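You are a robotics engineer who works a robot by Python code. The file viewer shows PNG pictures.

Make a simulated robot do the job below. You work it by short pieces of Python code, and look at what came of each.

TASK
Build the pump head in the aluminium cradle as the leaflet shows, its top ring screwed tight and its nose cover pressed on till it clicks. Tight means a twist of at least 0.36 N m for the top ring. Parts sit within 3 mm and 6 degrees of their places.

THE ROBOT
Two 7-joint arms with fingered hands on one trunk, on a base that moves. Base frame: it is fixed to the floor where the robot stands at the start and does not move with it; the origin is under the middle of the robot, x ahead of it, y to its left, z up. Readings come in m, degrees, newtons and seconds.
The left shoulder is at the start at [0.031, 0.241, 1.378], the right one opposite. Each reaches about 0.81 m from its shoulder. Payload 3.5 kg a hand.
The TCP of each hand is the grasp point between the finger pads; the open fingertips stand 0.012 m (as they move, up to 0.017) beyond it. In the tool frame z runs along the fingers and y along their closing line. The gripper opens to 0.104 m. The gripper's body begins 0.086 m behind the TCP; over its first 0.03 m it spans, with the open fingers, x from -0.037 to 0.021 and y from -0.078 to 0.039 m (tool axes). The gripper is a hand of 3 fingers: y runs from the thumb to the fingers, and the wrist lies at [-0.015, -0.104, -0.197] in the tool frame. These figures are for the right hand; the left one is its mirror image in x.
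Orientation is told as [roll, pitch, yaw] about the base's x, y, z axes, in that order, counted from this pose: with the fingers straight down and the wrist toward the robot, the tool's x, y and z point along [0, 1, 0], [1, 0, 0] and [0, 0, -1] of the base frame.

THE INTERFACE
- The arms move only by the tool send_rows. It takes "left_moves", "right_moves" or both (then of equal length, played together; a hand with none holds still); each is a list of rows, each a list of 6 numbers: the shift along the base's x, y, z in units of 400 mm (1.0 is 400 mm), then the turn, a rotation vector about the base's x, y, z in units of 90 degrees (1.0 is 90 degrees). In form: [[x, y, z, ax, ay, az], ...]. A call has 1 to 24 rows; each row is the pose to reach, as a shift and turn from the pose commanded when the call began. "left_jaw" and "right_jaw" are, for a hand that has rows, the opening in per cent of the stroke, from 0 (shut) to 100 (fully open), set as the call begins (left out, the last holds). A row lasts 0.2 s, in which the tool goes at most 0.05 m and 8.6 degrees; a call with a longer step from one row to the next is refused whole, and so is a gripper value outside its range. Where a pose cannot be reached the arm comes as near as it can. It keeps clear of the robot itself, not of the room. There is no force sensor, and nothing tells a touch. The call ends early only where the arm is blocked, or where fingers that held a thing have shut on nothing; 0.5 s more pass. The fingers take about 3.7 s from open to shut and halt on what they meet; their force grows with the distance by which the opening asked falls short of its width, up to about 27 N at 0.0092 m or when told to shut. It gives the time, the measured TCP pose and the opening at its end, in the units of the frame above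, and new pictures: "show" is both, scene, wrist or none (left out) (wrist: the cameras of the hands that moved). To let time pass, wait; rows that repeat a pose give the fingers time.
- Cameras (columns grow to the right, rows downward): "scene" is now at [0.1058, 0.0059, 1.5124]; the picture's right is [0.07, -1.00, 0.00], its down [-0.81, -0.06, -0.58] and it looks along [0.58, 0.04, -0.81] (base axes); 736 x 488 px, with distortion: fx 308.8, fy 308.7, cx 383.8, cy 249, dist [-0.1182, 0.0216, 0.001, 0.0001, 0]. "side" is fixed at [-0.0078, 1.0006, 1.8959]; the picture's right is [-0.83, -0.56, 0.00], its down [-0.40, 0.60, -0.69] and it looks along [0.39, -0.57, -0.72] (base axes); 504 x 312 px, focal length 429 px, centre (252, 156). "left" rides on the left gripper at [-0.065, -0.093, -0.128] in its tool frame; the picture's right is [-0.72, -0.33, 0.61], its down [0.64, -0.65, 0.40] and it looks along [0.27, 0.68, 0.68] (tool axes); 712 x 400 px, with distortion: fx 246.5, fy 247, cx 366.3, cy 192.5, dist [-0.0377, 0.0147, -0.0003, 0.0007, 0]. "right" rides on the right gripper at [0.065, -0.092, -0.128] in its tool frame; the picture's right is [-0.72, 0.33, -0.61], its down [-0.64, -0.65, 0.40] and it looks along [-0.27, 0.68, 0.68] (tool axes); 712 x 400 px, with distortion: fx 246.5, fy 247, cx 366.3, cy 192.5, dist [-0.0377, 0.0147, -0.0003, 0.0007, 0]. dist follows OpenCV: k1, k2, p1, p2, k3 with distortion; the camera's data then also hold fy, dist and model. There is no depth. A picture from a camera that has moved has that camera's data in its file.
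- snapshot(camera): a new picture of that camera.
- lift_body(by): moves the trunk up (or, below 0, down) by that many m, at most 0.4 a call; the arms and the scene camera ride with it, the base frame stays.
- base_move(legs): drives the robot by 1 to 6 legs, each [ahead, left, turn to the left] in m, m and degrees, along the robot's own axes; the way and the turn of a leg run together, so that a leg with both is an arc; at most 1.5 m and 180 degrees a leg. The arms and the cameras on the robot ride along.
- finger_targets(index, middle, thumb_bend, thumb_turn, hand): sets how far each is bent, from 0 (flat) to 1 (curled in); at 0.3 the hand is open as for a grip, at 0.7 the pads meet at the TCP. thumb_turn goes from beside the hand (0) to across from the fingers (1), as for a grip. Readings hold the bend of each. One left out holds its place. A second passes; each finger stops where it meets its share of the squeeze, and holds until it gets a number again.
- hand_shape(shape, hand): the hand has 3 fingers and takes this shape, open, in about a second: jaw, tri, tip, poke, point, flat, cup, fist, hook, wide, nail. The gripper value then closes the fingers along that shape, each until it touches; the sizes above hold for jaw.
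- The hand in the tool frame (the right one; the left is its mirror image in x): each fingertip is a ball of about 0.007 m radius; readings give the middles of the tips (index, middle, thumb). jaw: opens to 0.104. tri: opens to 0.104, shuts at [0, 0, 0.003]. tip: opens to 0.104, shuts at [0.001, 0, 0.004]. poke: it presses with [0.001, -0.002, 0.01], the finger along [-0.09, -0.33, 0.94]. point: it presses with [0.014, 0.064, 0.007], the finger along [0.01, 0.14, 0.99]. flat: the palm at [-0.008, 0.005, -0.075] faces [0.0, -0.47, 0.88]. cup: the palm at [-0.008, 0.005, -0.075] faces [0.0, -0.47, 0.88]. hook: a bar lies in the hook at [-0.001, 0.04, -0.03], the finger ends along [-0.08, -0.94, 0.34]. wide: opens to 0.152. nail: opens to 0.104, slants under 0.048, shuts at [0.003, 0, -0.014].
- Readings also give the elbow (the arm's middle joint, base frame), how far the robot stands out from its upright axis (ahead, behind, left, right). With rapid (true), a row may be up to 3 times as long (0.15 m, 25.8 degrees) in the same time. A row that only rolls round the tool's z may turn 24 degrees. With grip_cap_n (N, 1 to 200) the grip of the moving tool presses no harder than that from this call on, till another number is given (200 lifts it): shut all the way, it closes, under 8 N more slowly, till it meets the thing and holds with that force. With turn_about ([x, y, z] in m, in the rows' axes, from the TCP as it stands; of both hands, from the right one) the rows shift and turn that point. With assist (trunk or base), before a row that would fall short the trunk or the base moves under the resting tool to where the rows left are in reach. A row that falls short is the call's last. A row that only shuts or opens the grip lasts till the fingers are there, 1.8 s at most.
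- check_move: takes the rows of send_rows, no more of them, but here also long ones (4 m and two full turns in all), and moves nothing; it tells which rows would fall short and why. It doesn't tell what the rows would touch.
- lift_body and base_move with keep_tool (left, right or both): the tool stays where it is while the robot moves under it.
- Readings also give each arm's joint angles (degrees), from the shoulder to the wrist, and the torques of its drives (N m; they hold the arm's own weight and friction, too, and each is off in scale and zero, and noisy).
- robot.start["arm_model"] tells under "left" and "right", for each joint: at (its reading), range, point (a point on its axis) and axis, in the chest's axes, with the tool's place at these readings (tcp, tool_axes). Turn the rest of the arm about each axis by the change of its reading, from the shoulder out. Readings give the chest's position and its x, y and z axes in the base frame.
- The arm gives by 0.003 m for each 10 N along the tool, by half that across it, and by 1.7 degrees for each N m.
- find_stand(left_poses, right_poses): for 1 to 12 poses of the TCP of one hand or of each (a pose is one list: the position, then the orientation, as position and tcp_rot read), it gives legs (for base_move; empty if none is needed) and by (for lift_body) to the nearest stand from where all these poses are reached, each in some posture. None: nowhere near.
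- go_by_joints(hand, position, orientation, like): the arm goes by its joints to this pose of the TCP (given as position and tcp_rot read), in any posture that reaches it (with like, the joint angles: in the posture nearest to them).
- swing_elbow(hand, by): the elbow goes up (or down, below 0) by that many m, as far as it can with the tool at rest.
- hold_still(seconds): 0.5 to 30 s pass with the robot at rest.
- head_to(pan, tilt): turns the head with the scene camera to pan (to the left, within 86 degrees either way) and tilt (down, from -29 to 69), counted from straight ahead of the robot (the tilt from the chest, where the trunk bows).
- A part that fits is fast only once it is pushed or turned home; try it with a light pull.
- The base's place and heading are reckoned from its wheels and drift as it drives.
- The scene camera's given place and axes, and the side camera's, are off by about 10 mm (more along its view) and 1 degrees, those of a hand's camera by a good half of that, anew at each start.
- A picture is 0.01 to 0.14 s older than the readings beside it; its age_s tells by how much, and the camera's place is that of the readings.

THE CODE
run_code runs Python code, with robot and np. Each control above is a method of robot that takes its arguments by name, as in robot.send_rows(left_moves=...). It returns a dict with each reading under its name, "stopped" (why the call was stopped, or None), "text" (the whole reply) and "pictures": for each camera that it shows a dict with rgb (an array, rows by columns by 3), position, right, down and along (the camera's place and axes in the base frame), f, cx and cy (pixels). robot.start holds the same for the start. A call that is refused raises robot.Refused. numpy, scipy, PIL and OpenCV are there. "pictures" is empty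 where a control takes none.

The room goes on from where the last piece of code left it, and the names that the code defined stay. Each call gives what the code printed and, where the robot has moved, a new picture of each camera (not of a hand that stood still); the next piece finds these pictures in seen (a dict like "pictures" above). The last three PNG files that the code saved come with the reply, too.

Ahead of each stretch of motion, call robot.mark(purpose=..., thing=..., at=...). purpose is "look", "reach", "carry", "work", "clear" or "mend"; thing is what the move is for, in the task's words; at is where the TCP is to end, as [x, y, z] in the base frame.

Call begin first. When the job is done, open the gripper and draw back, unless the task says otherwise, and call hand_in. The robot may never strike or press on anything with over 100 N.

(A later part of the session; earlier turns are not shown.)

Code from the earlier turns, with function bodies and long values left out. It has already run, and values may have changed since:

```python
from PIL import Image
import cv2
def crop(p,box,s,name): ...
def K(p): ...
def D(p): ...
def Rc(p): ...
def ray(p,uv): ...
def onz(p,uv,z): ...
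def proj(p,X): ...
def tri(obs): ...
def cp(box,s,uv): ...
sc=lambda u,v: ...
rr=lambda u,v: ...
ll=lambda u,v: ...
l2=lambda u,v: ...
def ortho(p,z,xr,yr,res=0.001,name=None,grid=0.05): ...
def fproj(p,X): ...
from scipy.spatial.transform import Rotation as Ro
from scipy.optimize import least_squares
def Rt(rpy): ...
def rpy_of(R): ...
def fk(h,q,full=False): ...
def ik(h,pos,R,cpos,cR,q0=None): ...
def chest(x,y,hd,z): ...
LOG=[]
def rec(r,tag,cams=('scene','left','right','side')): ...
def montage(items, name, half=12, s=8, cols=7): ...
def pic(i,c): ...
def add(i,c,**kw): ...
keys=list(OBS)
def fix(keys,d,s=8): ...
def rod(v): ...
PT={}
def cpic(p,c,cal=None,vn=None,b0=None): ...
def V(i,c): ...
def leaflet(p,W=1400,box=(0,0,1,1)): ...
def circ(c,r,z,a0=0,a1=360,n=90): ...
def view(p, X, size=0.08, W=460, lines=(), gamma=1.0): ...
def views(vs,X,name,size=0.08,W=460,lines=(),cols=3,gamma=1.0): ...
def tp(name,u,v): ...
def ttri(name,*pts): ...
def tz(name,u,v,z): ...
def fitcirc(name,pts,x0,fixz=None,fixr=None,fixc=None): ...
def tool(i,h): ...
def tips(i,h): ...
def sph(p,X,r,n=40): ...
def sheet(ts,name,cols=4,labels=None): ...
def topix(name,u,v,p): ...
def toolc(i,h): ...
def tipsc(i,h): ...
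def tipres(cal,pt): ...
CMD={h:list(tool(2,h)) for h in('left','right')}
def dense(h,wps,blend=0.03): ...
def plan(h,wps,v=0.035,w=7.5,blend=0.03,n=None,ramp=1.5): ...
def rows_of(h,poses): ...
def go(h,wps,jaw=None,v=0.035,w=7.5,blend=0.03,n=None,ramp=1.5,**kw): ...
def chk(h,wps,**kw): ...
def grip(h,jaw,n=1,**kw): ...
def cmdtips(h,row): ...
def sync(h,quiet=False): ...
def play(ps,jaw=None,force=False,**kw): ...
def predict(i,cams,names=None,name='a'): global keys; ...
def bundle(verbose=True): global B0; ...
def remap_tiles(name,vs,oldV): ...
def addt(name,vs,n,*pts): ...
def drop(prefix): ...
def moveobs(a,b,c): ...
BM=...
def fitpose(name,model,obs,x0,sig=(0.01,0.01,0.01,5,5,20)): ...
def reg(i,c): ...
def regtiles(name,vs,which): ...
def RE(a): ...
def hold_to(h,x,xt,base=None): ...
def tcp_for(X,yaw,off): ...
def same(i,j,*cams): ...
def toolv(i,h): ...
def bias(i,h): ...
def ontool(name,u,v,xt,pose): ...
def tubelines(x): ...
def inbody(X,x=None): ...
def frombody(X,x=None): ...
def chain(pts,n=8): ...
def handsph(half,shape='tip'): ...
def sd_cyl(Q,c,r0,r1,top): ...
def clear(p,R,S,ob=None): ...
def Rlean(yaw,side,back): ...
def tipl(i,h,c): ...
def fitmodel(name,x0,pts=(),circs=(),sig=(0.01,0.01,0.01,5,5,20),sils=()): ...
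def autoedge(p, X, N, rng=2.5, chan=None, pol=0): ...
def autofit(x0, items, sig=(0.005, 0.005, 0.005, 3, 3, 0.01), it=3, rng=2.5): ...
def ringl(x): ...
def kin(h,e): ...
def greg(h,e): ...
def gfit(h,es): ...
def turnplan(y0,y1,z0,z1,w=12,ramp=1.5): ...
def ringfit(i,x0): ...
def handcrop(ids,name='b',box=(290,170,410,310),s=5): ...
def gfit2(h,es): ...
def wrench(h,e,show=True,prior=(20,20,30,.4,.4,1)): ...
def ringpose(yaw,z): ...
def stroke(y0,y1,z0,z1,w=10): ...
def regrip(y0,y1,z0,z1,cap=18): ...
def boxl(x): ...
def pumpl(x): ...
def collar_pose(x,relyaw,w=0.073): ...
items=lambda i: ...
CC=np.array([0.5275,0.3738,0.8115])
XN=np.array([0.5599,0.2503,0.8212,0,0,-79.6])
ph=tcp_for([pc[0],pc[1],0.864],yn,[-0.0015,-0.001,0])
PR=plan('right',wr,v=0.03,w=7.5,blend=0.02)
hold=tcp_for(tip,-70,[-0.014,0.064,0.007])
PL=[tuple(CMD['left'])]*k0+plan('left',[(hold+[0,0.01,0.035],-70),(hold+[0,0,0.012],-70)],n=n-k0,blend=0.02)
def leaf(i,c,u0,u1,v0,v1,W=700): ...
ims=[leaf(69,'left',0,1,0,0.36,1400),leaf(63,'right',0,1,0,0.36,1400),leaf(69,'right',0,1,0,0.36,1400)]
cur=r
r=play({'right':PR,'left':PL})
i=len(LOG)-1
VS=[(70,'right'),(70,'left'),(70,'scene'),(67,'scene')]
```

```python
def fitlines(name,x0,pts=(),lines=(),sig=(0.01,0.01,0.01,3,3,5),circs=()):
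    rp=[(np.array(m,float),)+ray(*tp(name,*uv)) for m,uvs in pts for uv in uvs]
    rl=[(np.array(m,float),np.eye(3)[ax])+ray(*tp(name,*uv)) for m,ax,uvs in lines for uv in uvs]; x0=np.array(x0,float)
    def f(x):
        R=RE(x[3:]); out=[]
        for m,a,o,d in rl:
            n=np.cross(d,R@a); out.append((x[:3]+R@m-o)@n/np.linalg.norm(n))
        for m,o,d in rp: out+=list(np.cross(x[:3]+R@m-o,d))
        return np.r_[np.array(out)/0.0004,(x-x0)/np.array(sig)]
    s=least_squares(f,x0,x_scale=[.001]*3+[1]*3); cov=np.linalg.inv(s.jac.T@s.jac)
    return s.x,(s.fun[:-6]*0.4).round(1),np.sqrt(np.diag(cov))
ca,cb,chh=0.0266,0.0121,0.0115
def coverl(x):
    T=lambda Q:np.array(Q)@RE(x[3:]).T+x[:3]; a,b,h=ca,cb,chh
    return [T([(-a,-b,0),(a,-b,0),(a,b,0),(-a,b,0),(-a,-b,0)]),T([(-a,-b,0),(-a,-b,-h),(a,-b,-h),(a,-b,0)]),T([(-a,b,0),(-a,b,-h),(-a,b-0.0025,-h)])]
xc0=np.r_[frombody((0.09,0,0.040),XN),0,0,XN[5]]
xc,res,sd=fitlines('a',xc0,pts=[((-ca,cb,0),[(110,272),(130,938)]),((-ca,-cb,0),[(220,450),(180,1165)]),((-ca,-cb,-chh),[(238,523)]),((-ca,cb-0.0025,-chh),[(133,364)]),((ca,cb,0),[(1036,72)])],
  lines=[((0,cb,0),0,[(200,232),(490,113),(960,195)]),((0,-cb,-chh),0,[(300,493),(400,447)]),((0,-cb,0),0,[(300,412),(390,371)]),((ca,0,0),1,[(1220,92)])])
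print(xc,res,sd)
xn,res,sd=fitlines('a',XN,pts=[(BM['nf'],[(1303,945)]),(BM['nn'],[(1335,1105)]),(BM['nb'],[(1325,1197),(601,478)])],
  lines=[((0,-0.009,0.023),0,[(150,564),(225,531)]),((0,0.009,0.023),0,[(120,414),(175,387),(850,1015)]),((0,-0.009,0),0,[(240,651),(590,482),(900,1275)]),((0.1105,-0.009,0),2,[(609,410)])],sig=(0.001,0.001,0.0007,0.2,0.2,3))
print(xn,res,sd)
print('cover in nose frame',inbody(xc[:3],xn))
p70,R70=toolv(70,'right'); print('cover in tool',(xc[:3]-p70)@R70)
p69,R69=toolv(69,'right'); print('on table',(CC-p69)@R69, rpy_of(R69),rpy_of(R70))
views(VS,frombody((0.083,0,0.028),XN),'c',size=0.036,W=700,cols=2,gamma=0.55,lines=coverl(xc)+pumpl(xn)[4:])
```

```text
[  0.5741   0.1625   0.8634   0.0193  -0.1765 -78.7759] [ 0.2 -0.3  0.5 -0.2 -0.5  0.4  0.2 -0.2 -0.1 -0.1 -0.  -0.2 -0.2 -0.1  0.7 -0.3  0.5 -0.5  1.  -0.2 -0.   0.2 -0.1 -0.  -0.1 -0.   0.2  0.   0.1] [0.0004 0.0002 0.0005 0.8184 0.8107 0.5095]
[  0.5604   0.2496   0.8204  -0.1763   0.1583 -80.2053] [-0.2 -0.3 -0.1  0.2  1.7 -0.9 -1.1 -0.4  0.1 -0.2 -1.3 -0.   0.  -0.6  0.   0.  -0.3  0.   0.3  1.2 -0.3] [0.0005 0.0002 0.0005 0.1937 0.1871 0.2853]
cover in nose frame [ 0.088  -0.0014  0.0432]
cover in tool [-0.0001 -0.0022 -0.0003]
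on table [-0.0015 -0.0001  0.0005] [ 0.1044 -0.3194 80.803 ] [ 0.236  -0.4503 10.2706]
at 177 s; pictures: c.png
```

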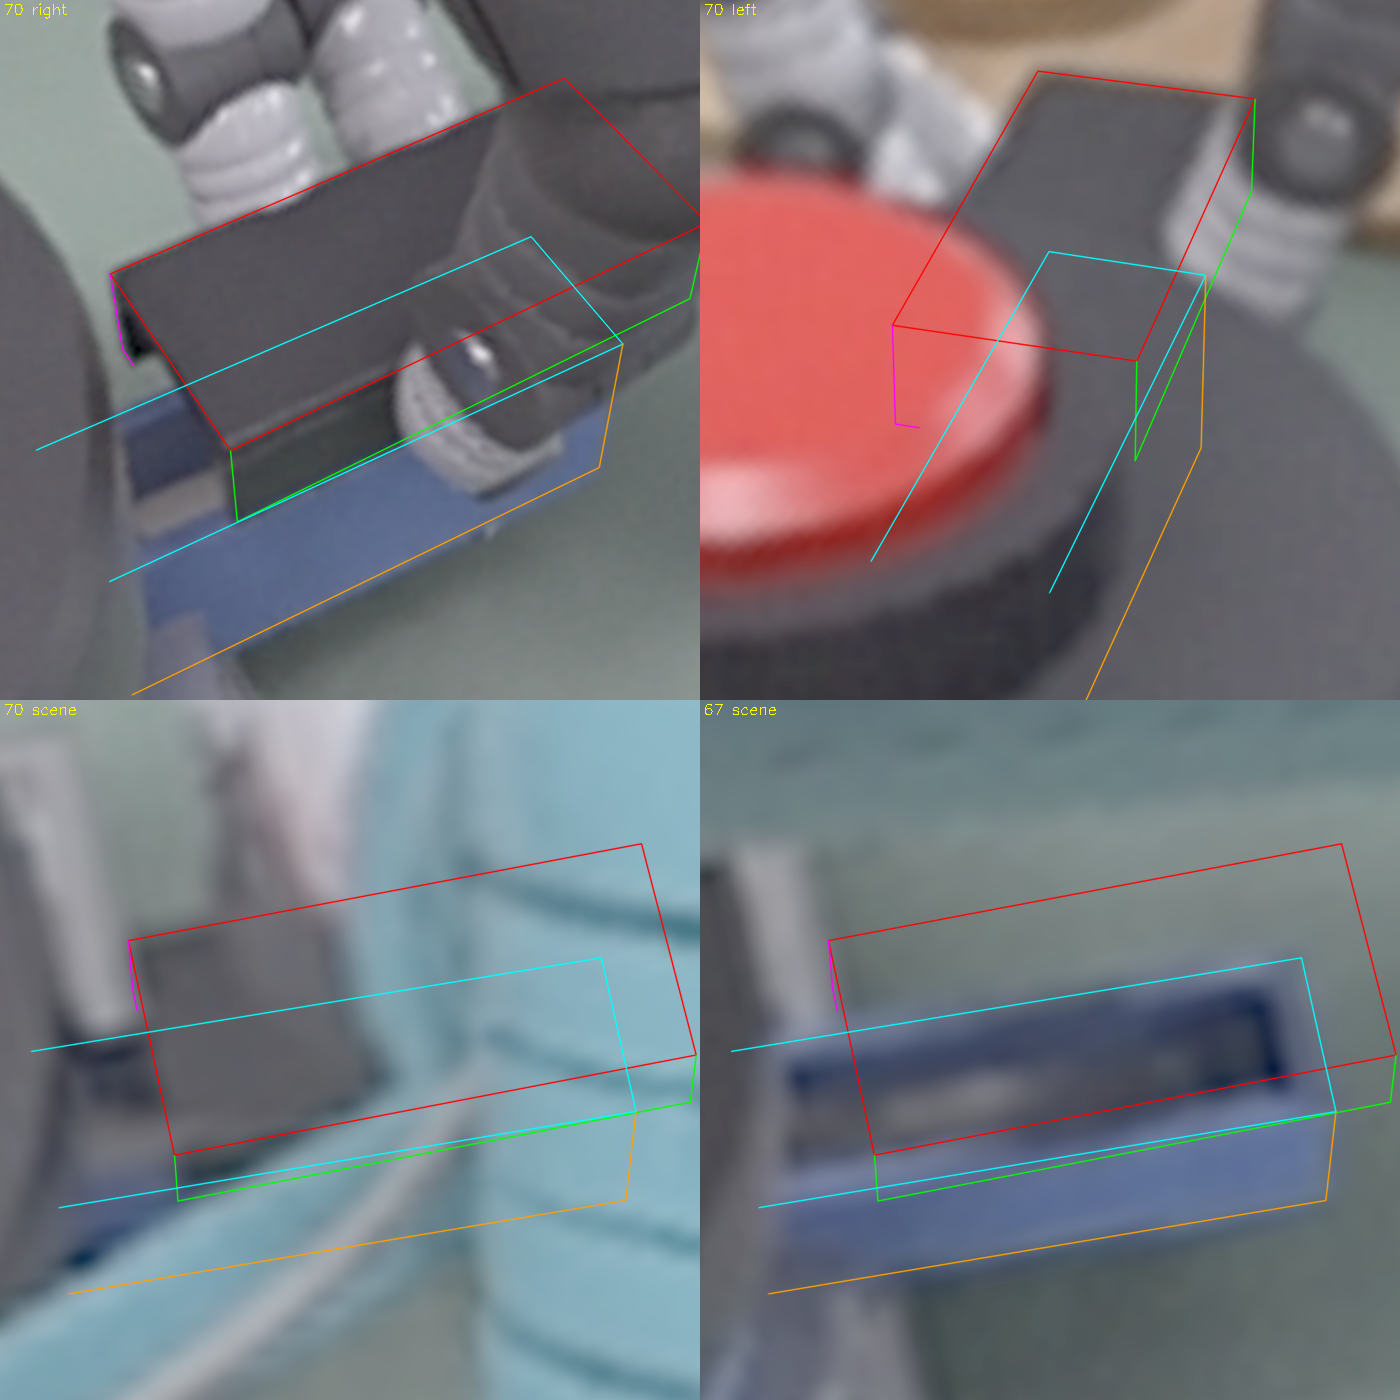

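```python
VS2=[(70,'right'),(70,'left'),(70,'scene'),(67,'left')]
views(VS2,frombody((0,0,0.05),XN),'b',size=0.068,W=700,cols=2,gamma=0.6,lines=pumpl(xn)[:3])
```

```text
at 177 s; pictures: b.png
```

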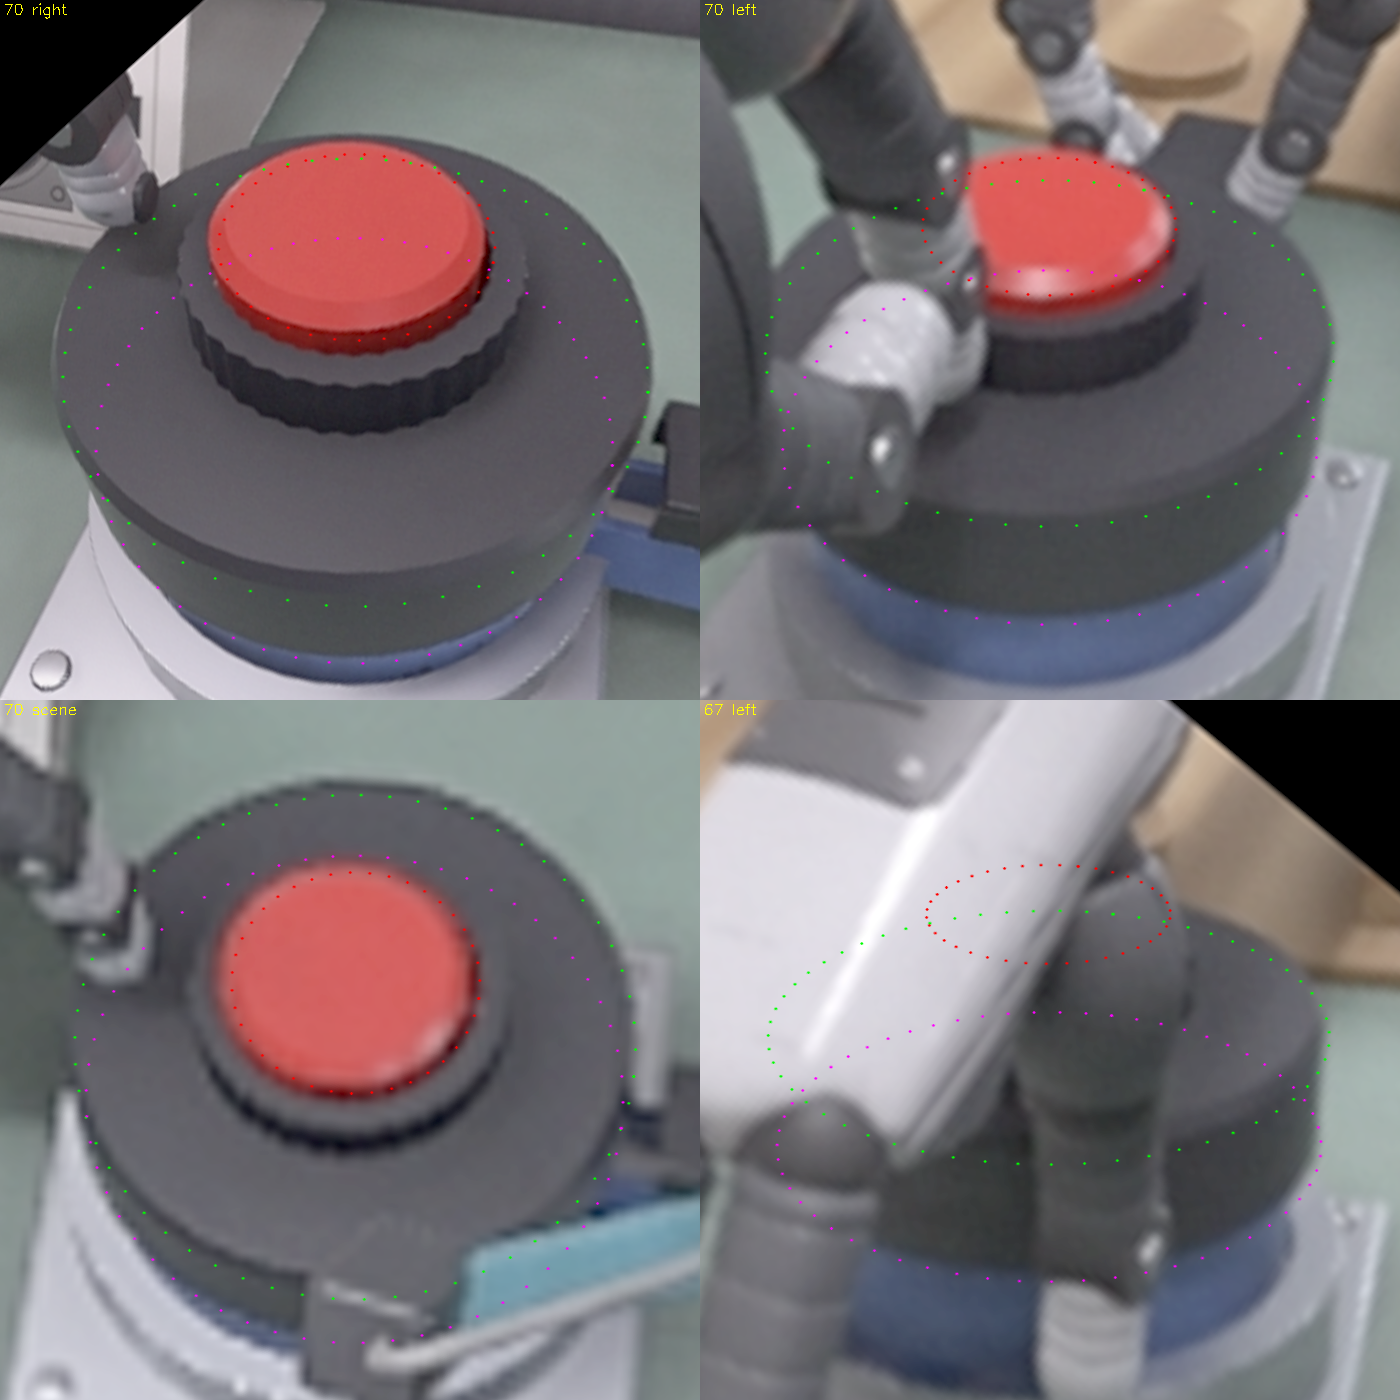

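```python
print('ring bottom',fitcirc('b',[(350,657),(230,632),(480,628),(1040,613),(900,585),(1200,575),(200,1300),(280,1331),(1000,1272),(900,1255),(1230,1245)],[0.56,0.25,0.854,0.0535]))
print('shoulder',fitcirc('b',[(52,365),(653,365),(350,586),(180,548),(530,543),(1333,340),(72,1035),(632,1035),(1325,1030)],[0.56,0.25,0.88,0.0535]))
print('button',fitcirc('b',[(208,240),(488,240),(348,331),(1174,222),(1045,298),(217,975),(474,975),(346,860),(346,1088)],[0.56,0.25,0.90,0.023]))
```

```text
ring bottom (array([0.5602, 0.2492, 0.8529, 0.0527]), array([-0.1,  0.3, -0.5, -0.9, -0. , -2.2,  1.3,  0.5, -0.2,  0.8,  1.1]))
shoulder (array([0.5604, 0.25  , 0.8822, 0.0536]), array([ 0.2,  0.2, -0.1,  0.3,  0. , -0.2, -0.2, -0.1, -0.1]))
button (array([0.5612, 0.2514, 0.9011, 0.0237]), array([-0.6, -0.2, -0.2,  0.4,  0.2,  0.2,  0. ,  0.1, -0. ]))
at 177 s; pictures: none, as the robot has not moved
```

```python
xn,res,sd=fitlines('a',[0.5604,0.2500,0.821,0,0,-80],pts=[(BM['nf'],[(1303,945)]),(BM['nn'],[(1335,1105)])],
  lines=[((0,-0.009,0.023),0,[(150,564),(225,531)]),((0,0.009,0.023),0,[(120,414),(175,387),(850,1015)]),((0.1105,-0.009,0),2,[(609,410),(601,470)])],sig=(0.0002,0.0002,0.003,0.1,0.1,3))
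print(xn,res,sd)
xn2,res,sd=fitlines('a',[0.5604,0.2500,0.821,0,0,-80],pts=[(BM['nb'],[(1325,1197),(601,478)])],
  lines=[((0,-0.009,0),0,[(240,651),(590,482),(900,1275)]),((0.1105,-0.009,0),2,[(609,410)])],sig=(0.0002,0.0002,0.005,0.1,0.1,3))
print(xn2,res,sd)
print(inbody(xc[:3],xn),inbody(xc[:3],xn2))
VS3=[(67,'side'),(68,'side'),(69,'side'),(68,'scene'),(70,'side'),(68,'left')]
views(VS3,frombody((0.1,0,0.02),xn),'b',size=0.03,W=460,cols=3,gamma=0.7,lines=pumpl(xn)[4:])
```

```text
[  0.5604   0.2497   0.8207   0.0021  -0.0069 -80.0436] [-0.5 -0.7 -0.5 -0.2  1.3 -0.2 -0.6 -0.4 -0.8 -0.2 -0.1 -0.2 -0. ] [0.0002 0.0002 0.0005 0.0997 0.0992 0.2093]
[  0.5604   0.2499   0.8191  -0.0003  -0.0028 -80.3911] [-0.3 -0.4  0.2  0.  -0.3 -1.  -0.1 -0.2  0.5 -0.3] [0.0002 0.0002 0.0008 0.1    0.0995 0.2457]
[ 0.0882 -0.0016  0.0427] [ 0.0884 -0.0011  0.0443]
at 177 s; pictures: b.png
```

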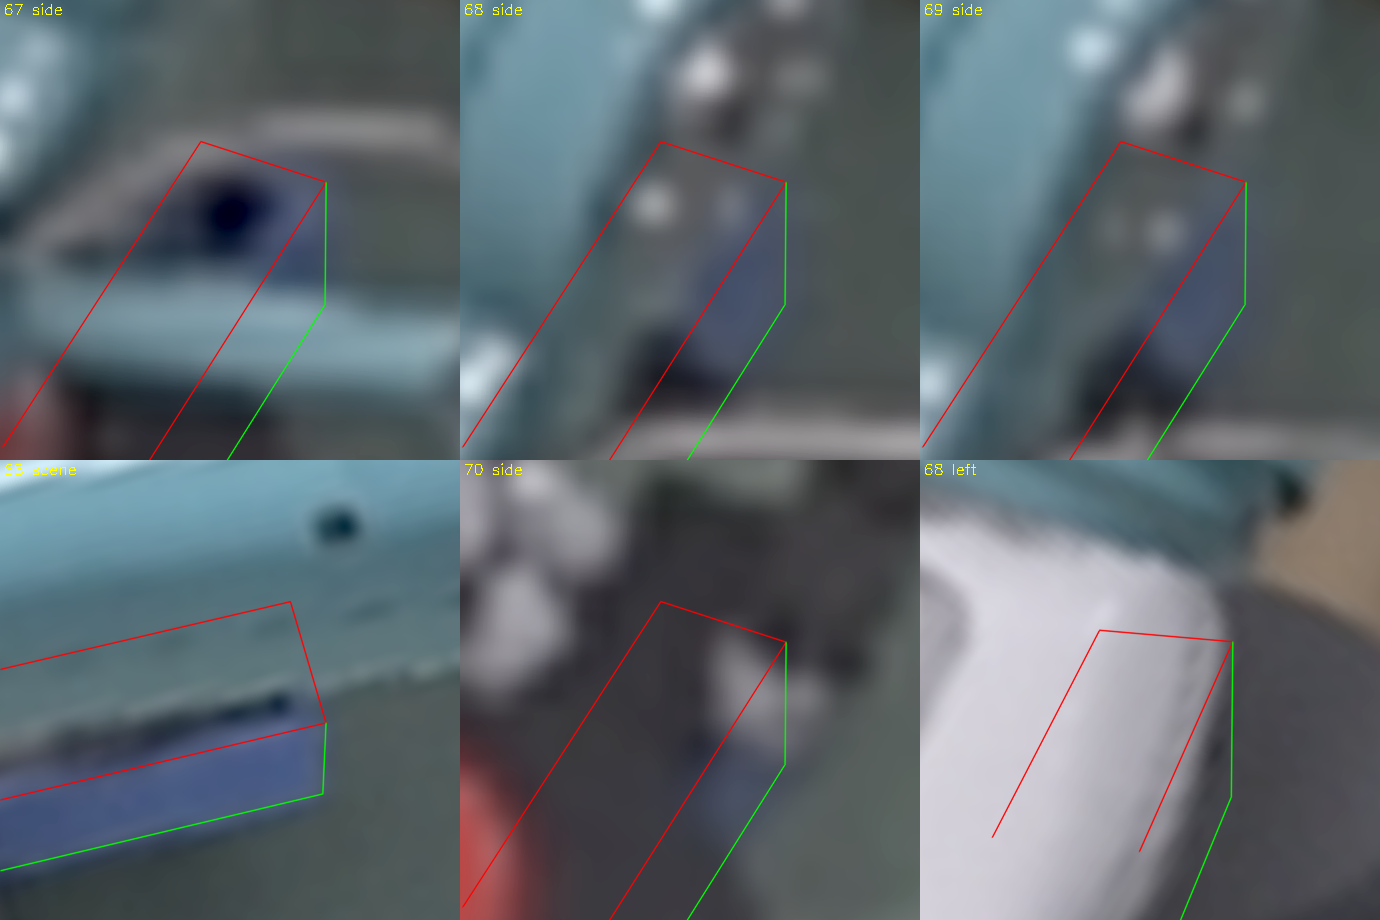

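```python
XN=np.array([0.5604,0.2498,0.8208,0,0,-80.25])
xc70=np.array([0.5741,0.1625,0.8634,0,0,-79.0]); base70=(CMD['right'][0].copy(),CMD['right'][1].copy())
tgt=np.r_[frombody((0.0841,0,0),XN)[:2],0.857,0,0,XN[5]]
w1=hold_to('right',xc70,tgt,base70); print(tgt,w1[0]-base70[0])
robot.mark(purpose='carry',thing='nose cover',at=[float(w1[0][0]),float(w1[0][1]),0.848])
pl=CMD['left'][0]+np.array([0.0005,-0.0015,-0.0145])
r=play({'right':plan('right',[w1],n=4),'left':plan('left',[(pl,None)],n=4)})
e=rec(r,'cover lined up'); i=len(LOG)-1
same(i,70,'scene','left','side','right')
wrench('right',r); bias(i,'right'); bias(i,'left')
VS=[(i,'right'),(i,'left'),(i,'scene'),(i,'side')]
views(VS,frombody((0.083,0,0.028),XN),'a',size=0.036,W=700,cols=2,gamma=0.55)
predict(-1,['right','left'],['cFL','cNL','cNR','lBR','bNL'],name='b')
```

```text
[  0.5746   0.1669   0.857    0.       0.     -80.25  ] [ 0.0006  0.0044 -0.0064]
right t 178.0 n 4 [0.5759, 0.1686, 0.8573] [0.2, -0.5, 9.3] err [-1.4 -0.2 -0.3  0.3 -0.5  0.2] w 0.0144 
   tips [[0.0087, 0.0136, 0.0052], [-0.0098, 0.0154, 0.0033], [0.0014, -0.0197, 0.0031]] 
   q [44.1, 24.9, -82.1, 115.7, 5.1, -91.7, 83.8] tq [6.18, -0.85, 3.15, 4.12, -0.81, 0.14, 0.1]
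left t 178.0 n 4 [0.5452, 0.3557, 0.8881] [0.0, -0.5, -69.6] err [ 1.3 -0.3  1.1 -0.5 -0.2  0.4] w 0.0961 
   tips [[-0.015, 0.0626, -0.0001], [0.0099, -0.0064, -0.0574], [-0.0178, 0.0308, -0.0264]] 
   q [31.0, 42.6, -43.5, 110.1, 70.6, -67.2, -37.3] tq [8.07, 4.49, 4.69, 2.27, 0.38, 0.3, 0.01]
STOP None ["left joints allow a turn about the tool's z of: [170.0, -130.0]", "right joints allow a turn about the tool's z of: [30.0, -80.0]"]
hand exerts F [-0.5  0.6  0.9] M [-0.19  0.05 -0.1 ] +- [0.77 1.14 0.86 0.22 0.15 0.13] res [ 0.23 -0.41 -0.    0.19  0.07 -0.06 -0.  ]
seen-cmd right [-1.54 -0.69 -1.1   0.38 -0.46  0.12]
seen-cmd left [ 1.35 -0.13  1.36 -0.35 -0.1   0.32]
at 178 s; pictures: scene, right, left, side, a.png, b.png
```

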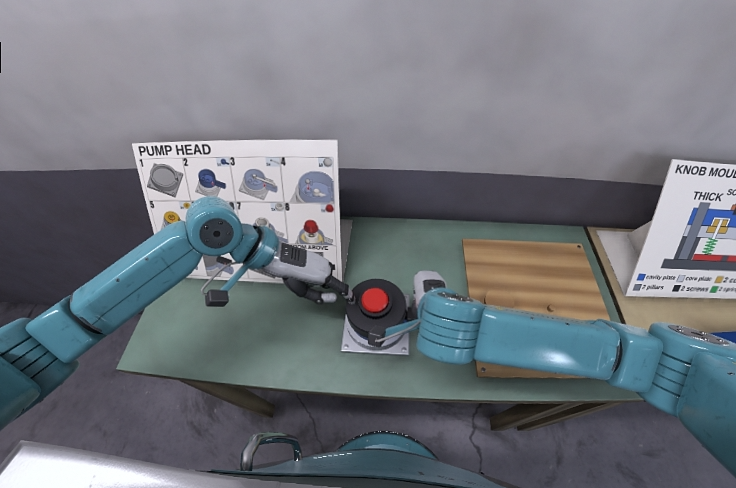

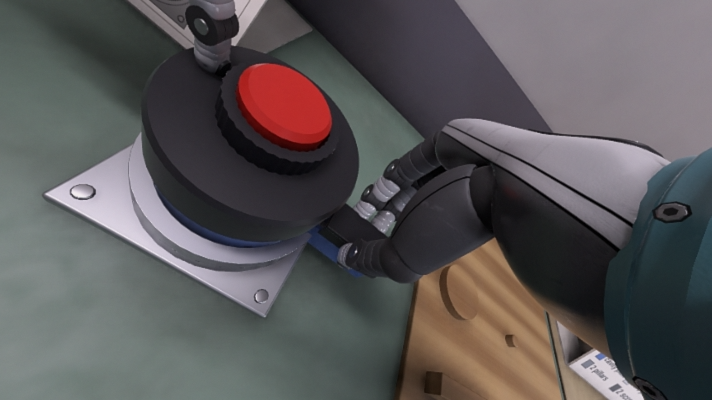

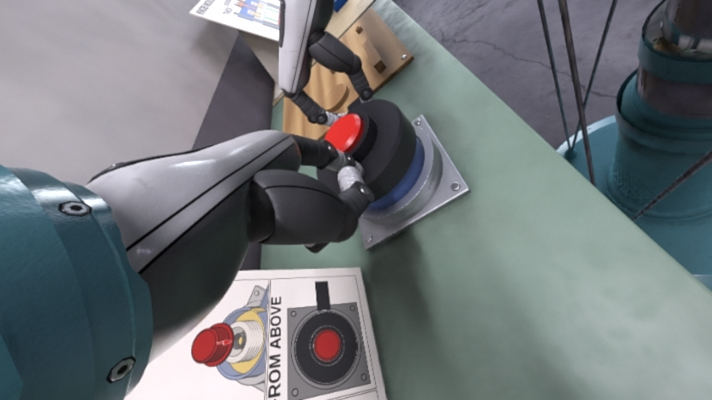

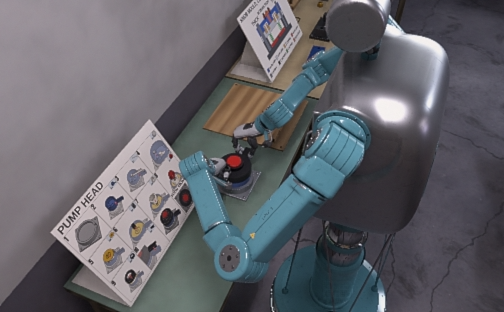

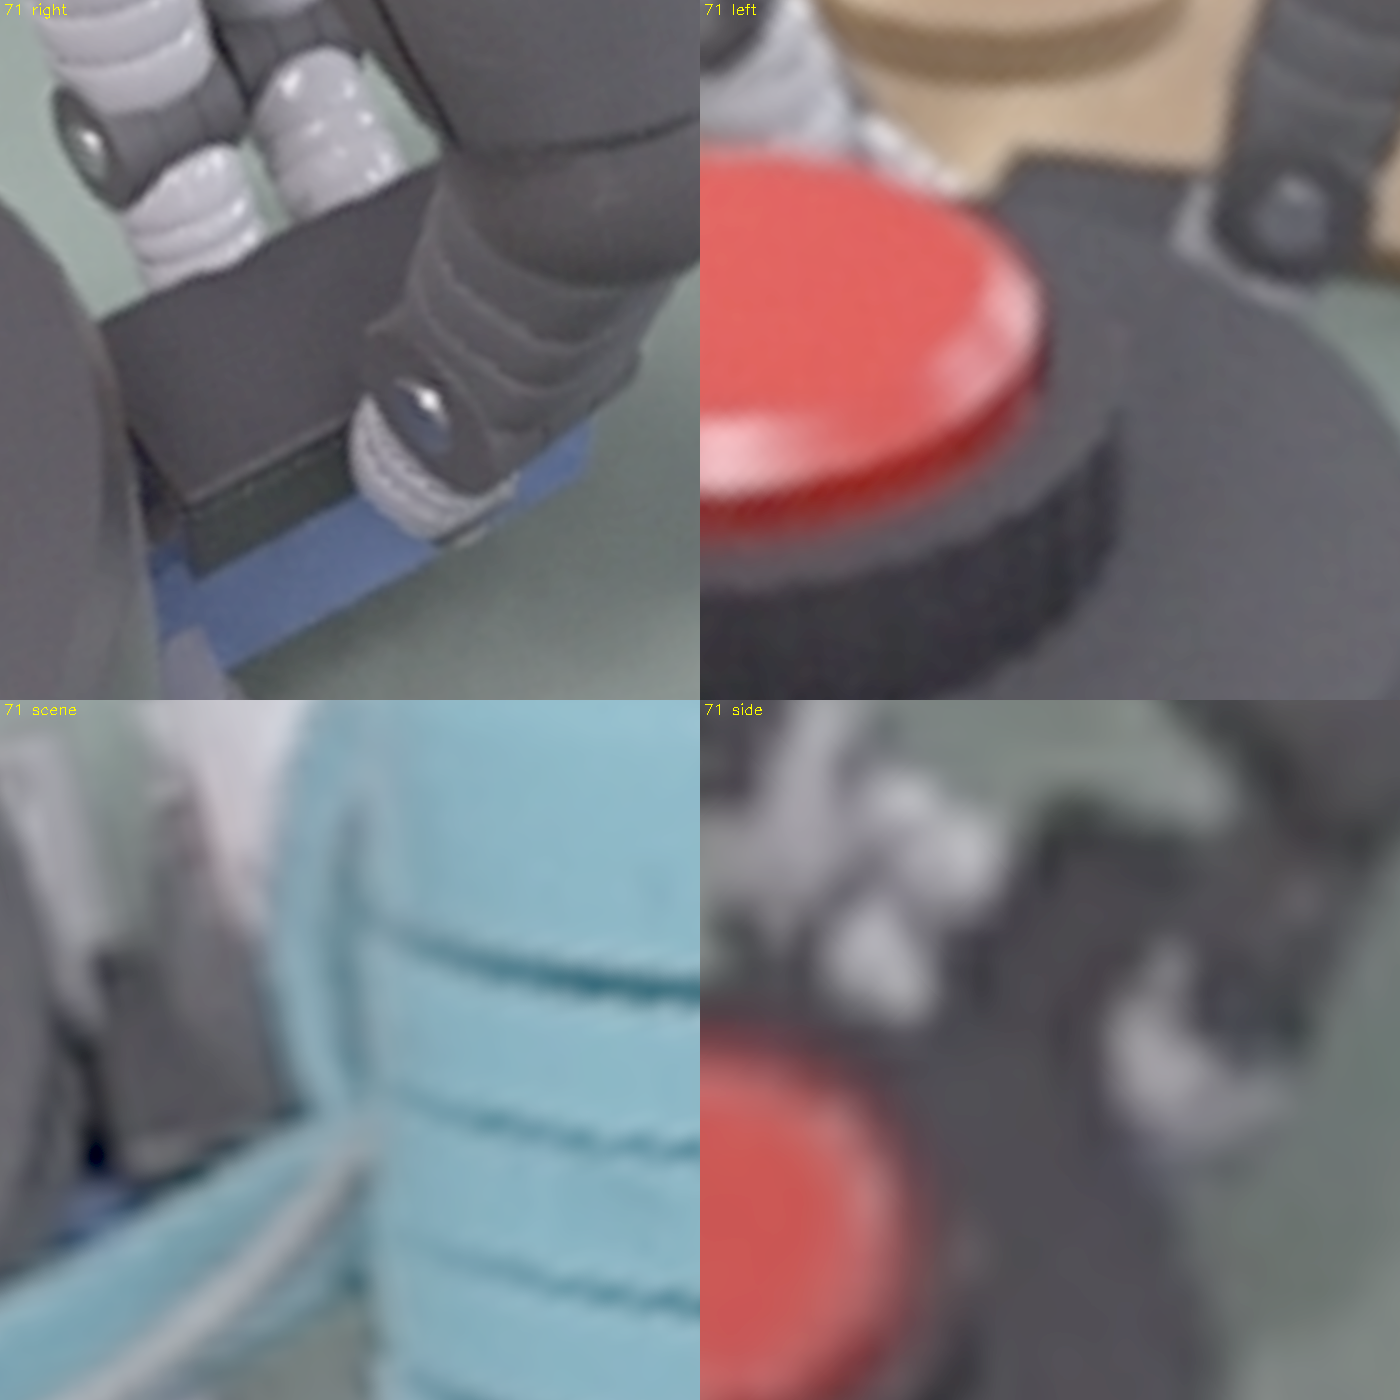

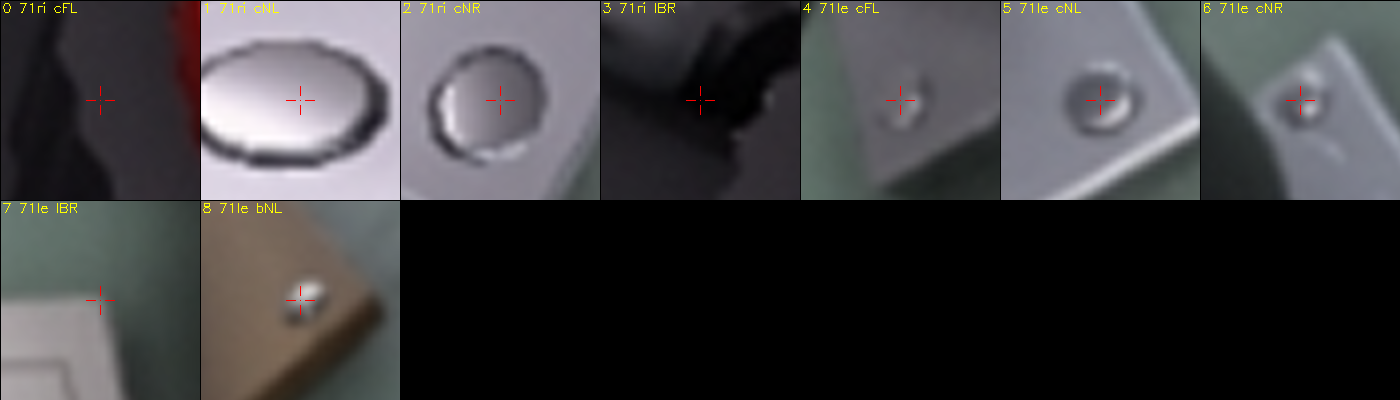

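```python
fix(keys,{0:None,1:(-13,1),2:(-9,0),3:None,4:(2,-2),5:(1,-1),6:(1,-2),7:(2,-4),8:(3,1)})
regtiles('a',VS,[(71,'right'),(71,'left')]); bias(71,'right'); bias(71,'left')
def viahand(i,x=xc70,j=70):
    pa,Ra=toolv(j,'right'); pb,Rb=toolv(i,'right')
    return np.r_[pb+Rb@Ra.T@(x[:3]-pa), Ro.from_matrix(Rb@Ra.T@RE(x[3:])).as_euler('xyz',degrees=True)]
xh=viahand(71); print(xh,inbody(xh[:3],XN))
xc,res,sd=fitlines('a',xh,pts=[((-ca,cb,0),[(88,950)]),((-ca,-cb,0),[(183,505),(128,1178)]),((-ca,-cb,-chh),[(196,581)]),((ca,cb,0),[(1012,148)])],
  lines=[((0,cb,0),0,[(110,320),(430,165)]),((0,-cb,-chh),0,[(270,542),(355,495)]),((ca,0,0),1,[(1200,170)])],sig=(.01,.01,.01,.5,.5,.5))
print(xc,res,sd,inbody(xc[:3],XN))
xn2,res,sd=fitlines('a',[0.5604,0.2500,0.8191,0,0,-80],pts=[(BM['nb'],[(585,474)])],
  lines=[((0,-0.009,0),0,[(235,666),(400,573),(570,482)])],sig=(0.0002,0.0002,0.0001,0.1,0.1,3))
print(xn2,res)
pl_,Rl_=toolv(71,'left'); t=pl_+Rl_@np.array(cur['left_fingertips'][0]); print('left tip',t,inbody(t,XN))
try: wrench('left',LOG[70]); wrench('left',LOG[71])
except Exception as ex: print('no left model',ex)
views([(71,'right'),(71,'left'),(71,'scene'),(71,'side')],t,'b',size=0.035,W=600,cols=2,gamma=0.6)
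views(VS,frombody((0.083,0,0.028),XN),'a',size=0.036,W=600,cols=2,gamma=0.55,lines=coverl(xc)+pumpl(XN)[4:])
```

```text
reg 71 right [-0.2  0.1 -0.2] [-0.04 -0.    0.05] [ 0.  -0.  -0.1  0.1]
reg 71 left [0.1 0.4 0.4] [-0.03 -0.06 -0.06] [-0.  -0.1  0.  -0.1  0.1  0.2 -0.   0.1 -0.1 -0.1]
seen-cmd right [-1.2  -1.17 -0.58  0.36 -0.49  0.11]
seen-cmd left [ 1.47  0.34  1.63 -0.39 -0.1   0.34]
[  0.5739   0.1672   0.8574   0.0932   0.0363 -80.0124] [ 0.0837 -0.0007  0.0366]
[  0.5746   0.1667   0.8563   0.1024  -0.4357 -79.6839] [-0.2  0.1 -0.4 -0.4 -0.4 -0.3 -0.8 -0.2  0.3 -0.4  0.3 -0.2  0.7 -0.1  0.3  0.3  0.1 -0.  -0.3  0.5] [0.0003 0.0002 0.0004 0.4611 0.4339 0.3274] [ 0.0843 -0.0001  0.0355]
[  0.5604   0.25     0.8191  -0.0009  -0.0086 -80.5079] [-0.   0.2 -0.  -0.1  0.  -0.1]
left tip [0.5531 0.2925 0.8892] [-0.0433 -0.      0.0684]
no left model 'left'
at 178 s; pictures: b.png, a.png
```

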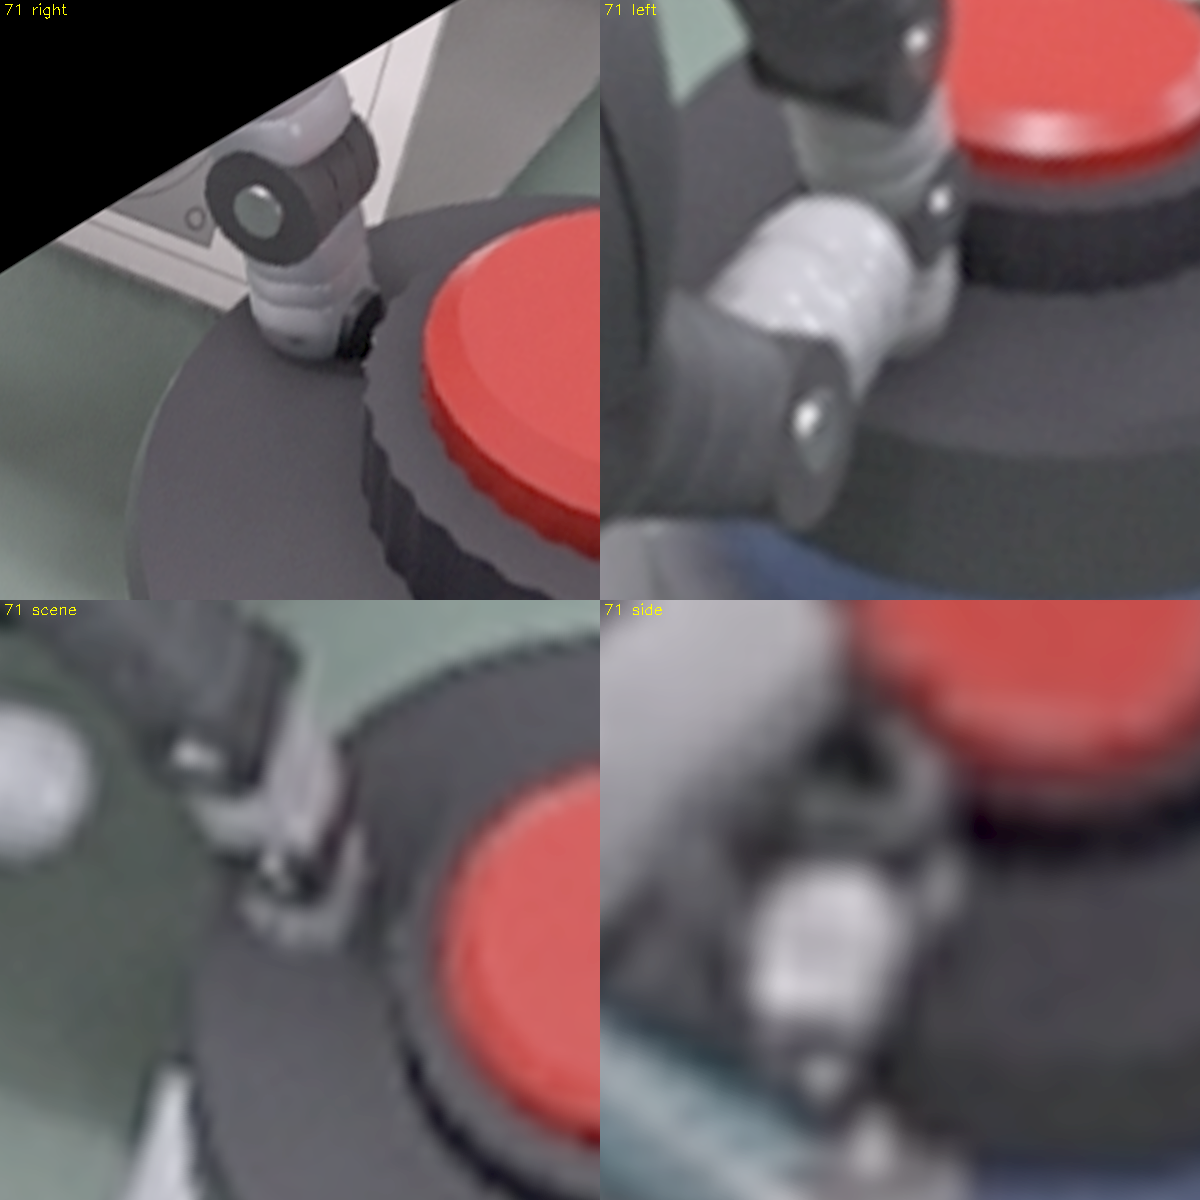

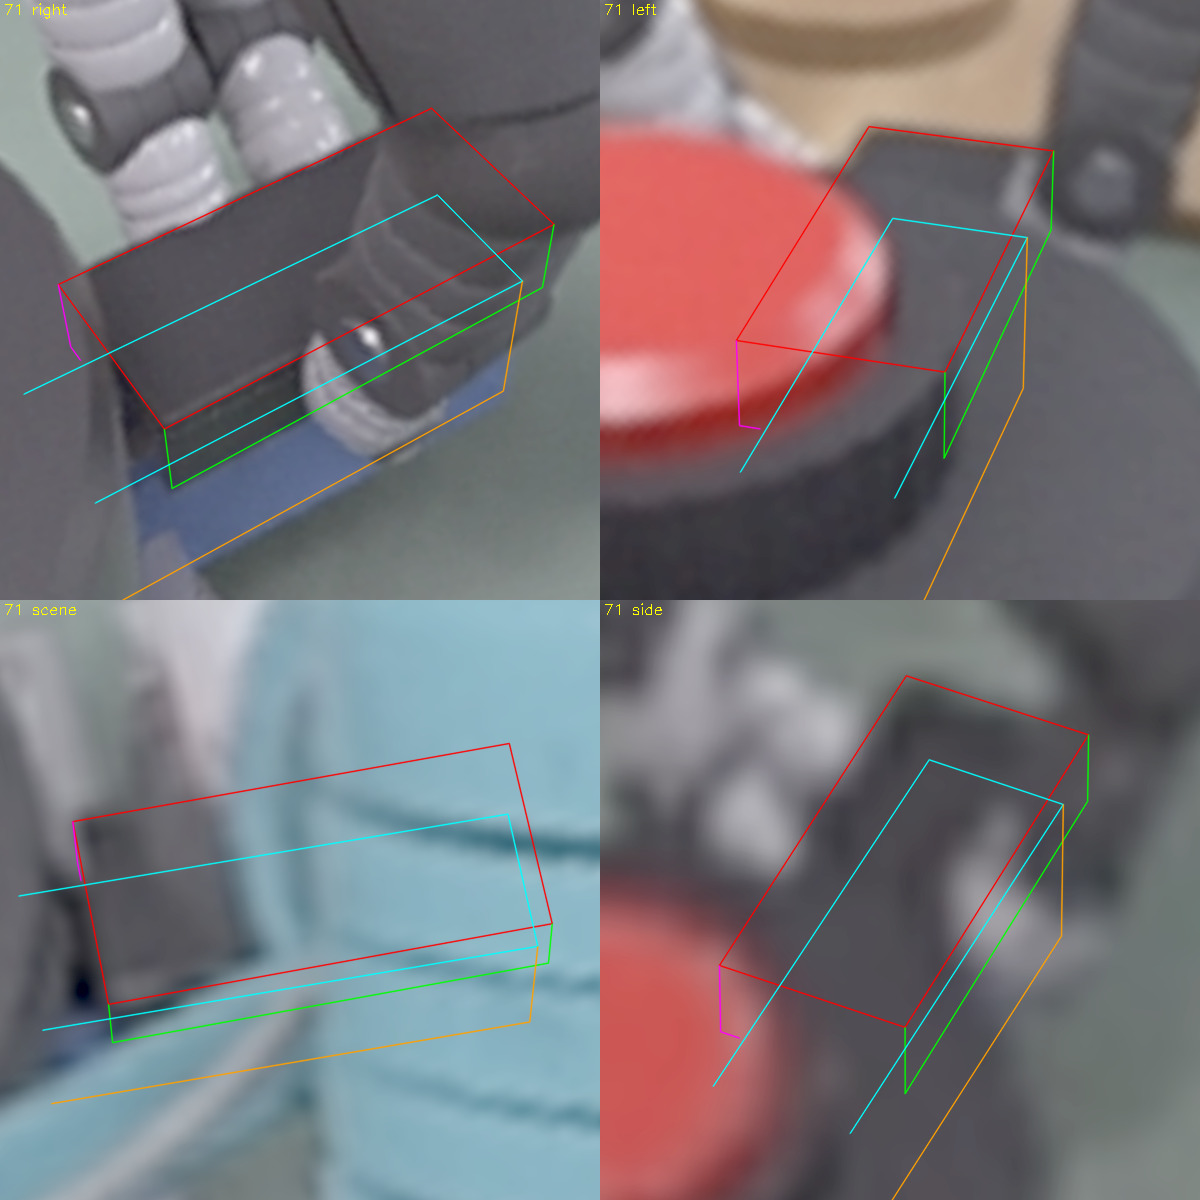

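```python
p,R=CMD['right']
robot.mark(purpose='work',thing='nose cover',at=[float(p[0]),float(p[1]),0.845])
pl=CMD['left'][0]+np.array([0,0,-0.002])
r=play({'right':plan('right',[(p+[0.0003,0,-0.006],RE([0,0,-0.4])@R)],n=3),'left':plan('left',[(pl,None)],n=3)})
def look(tag,r,j=71):
    global i,VS
    e=rec(r,tag); i=len(LOG)-1
    same(i,j,'scene','left','side','right')
    wrench('right',r); bias(i,'right'); bias(i,'left')
    VS=[(i,'right'),(i,'left'),(i,'scene'),(i,'side')]
    xh=viahand(i,xc,71); print('cover via hand',xh,inbody(xh[:3],XN))
    views([(i,'right'),(i-1,'right'),(i,'scene'),(i,'side')],frombody((0.083,0,0.020),XN),'a',size=0.036,W=700,cols=2,gamma=0.55,lines=pumpl(XN)[4:])
    predict(-1,['right'],['cNL','cNR'],name='b')
look('cover entering',r)
```

```text
right t 178.8 n 3 [0.5773, 0.1684, 0.8509] [0.2, -0.6, 8.9] err [-0.3 -0.4 -0.7  0.3 -0.6  0.2] w 0.0144 
   tips [[0.0087, 0.0136, 0.0052], [-0.0098, 0.0154, 0.0033], [0.0014, -0.0197, 0.0031]] 
   q [43.6, 24.6, -82.3, 114.6, 4.5, -91.1, 84.3] tq [5.98, -1.14, 3.11, 3.65, -0.92, 0.19, 0.11]
left t 178.8 n 3 [0.5442, 0.3554, 0.8883] [0.0, -0.8, -69.8] err [ 0.3 -0.6  3.3 -0.8 -0.3  0.2] w 0.0 
   tips [[-0.015, 0.0626, -0.0001], [0.0099, -0.0064, -0.0574], [-0.0178, 0.0308, -0.0264]] 
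   q [30.8, 42.6, -43.3, 109.9, 71.0, -66.8, -37.8] tq [6.65, 4.37, 3.28, 1.7, 0.05, 0.11, -0.02]
STOP None ["left joints allow a turn about the tool's z of: [170.0, -130.0]", "right joints allow a turn about the tool's z of: [50.0, -80.0]"]
hand exerts F [ 0.5  2.1 -1. ] M [-0.35 -0.02 -0.19] +- [0.77 1.14 0.87 0.22 0.15 0.13] res [-0.05 -0.59 -0.03 -0.36 -0.02  0.    0.01]
seen-cmd right [-1.49 -0.74  1.32  0.35 -0.55  0.02]
seen-cmd left [ 0.19  0.46  3.53 -0.92 -0.16  0.33]
cover via hand [  0.5746   0.1671   0.8522   0.1582  -0.4484 -80.1757] [ 0.0839 -0.0001  0.0314]
at 179 s; pictures: scene, right, left, side, a.png, b.png
```

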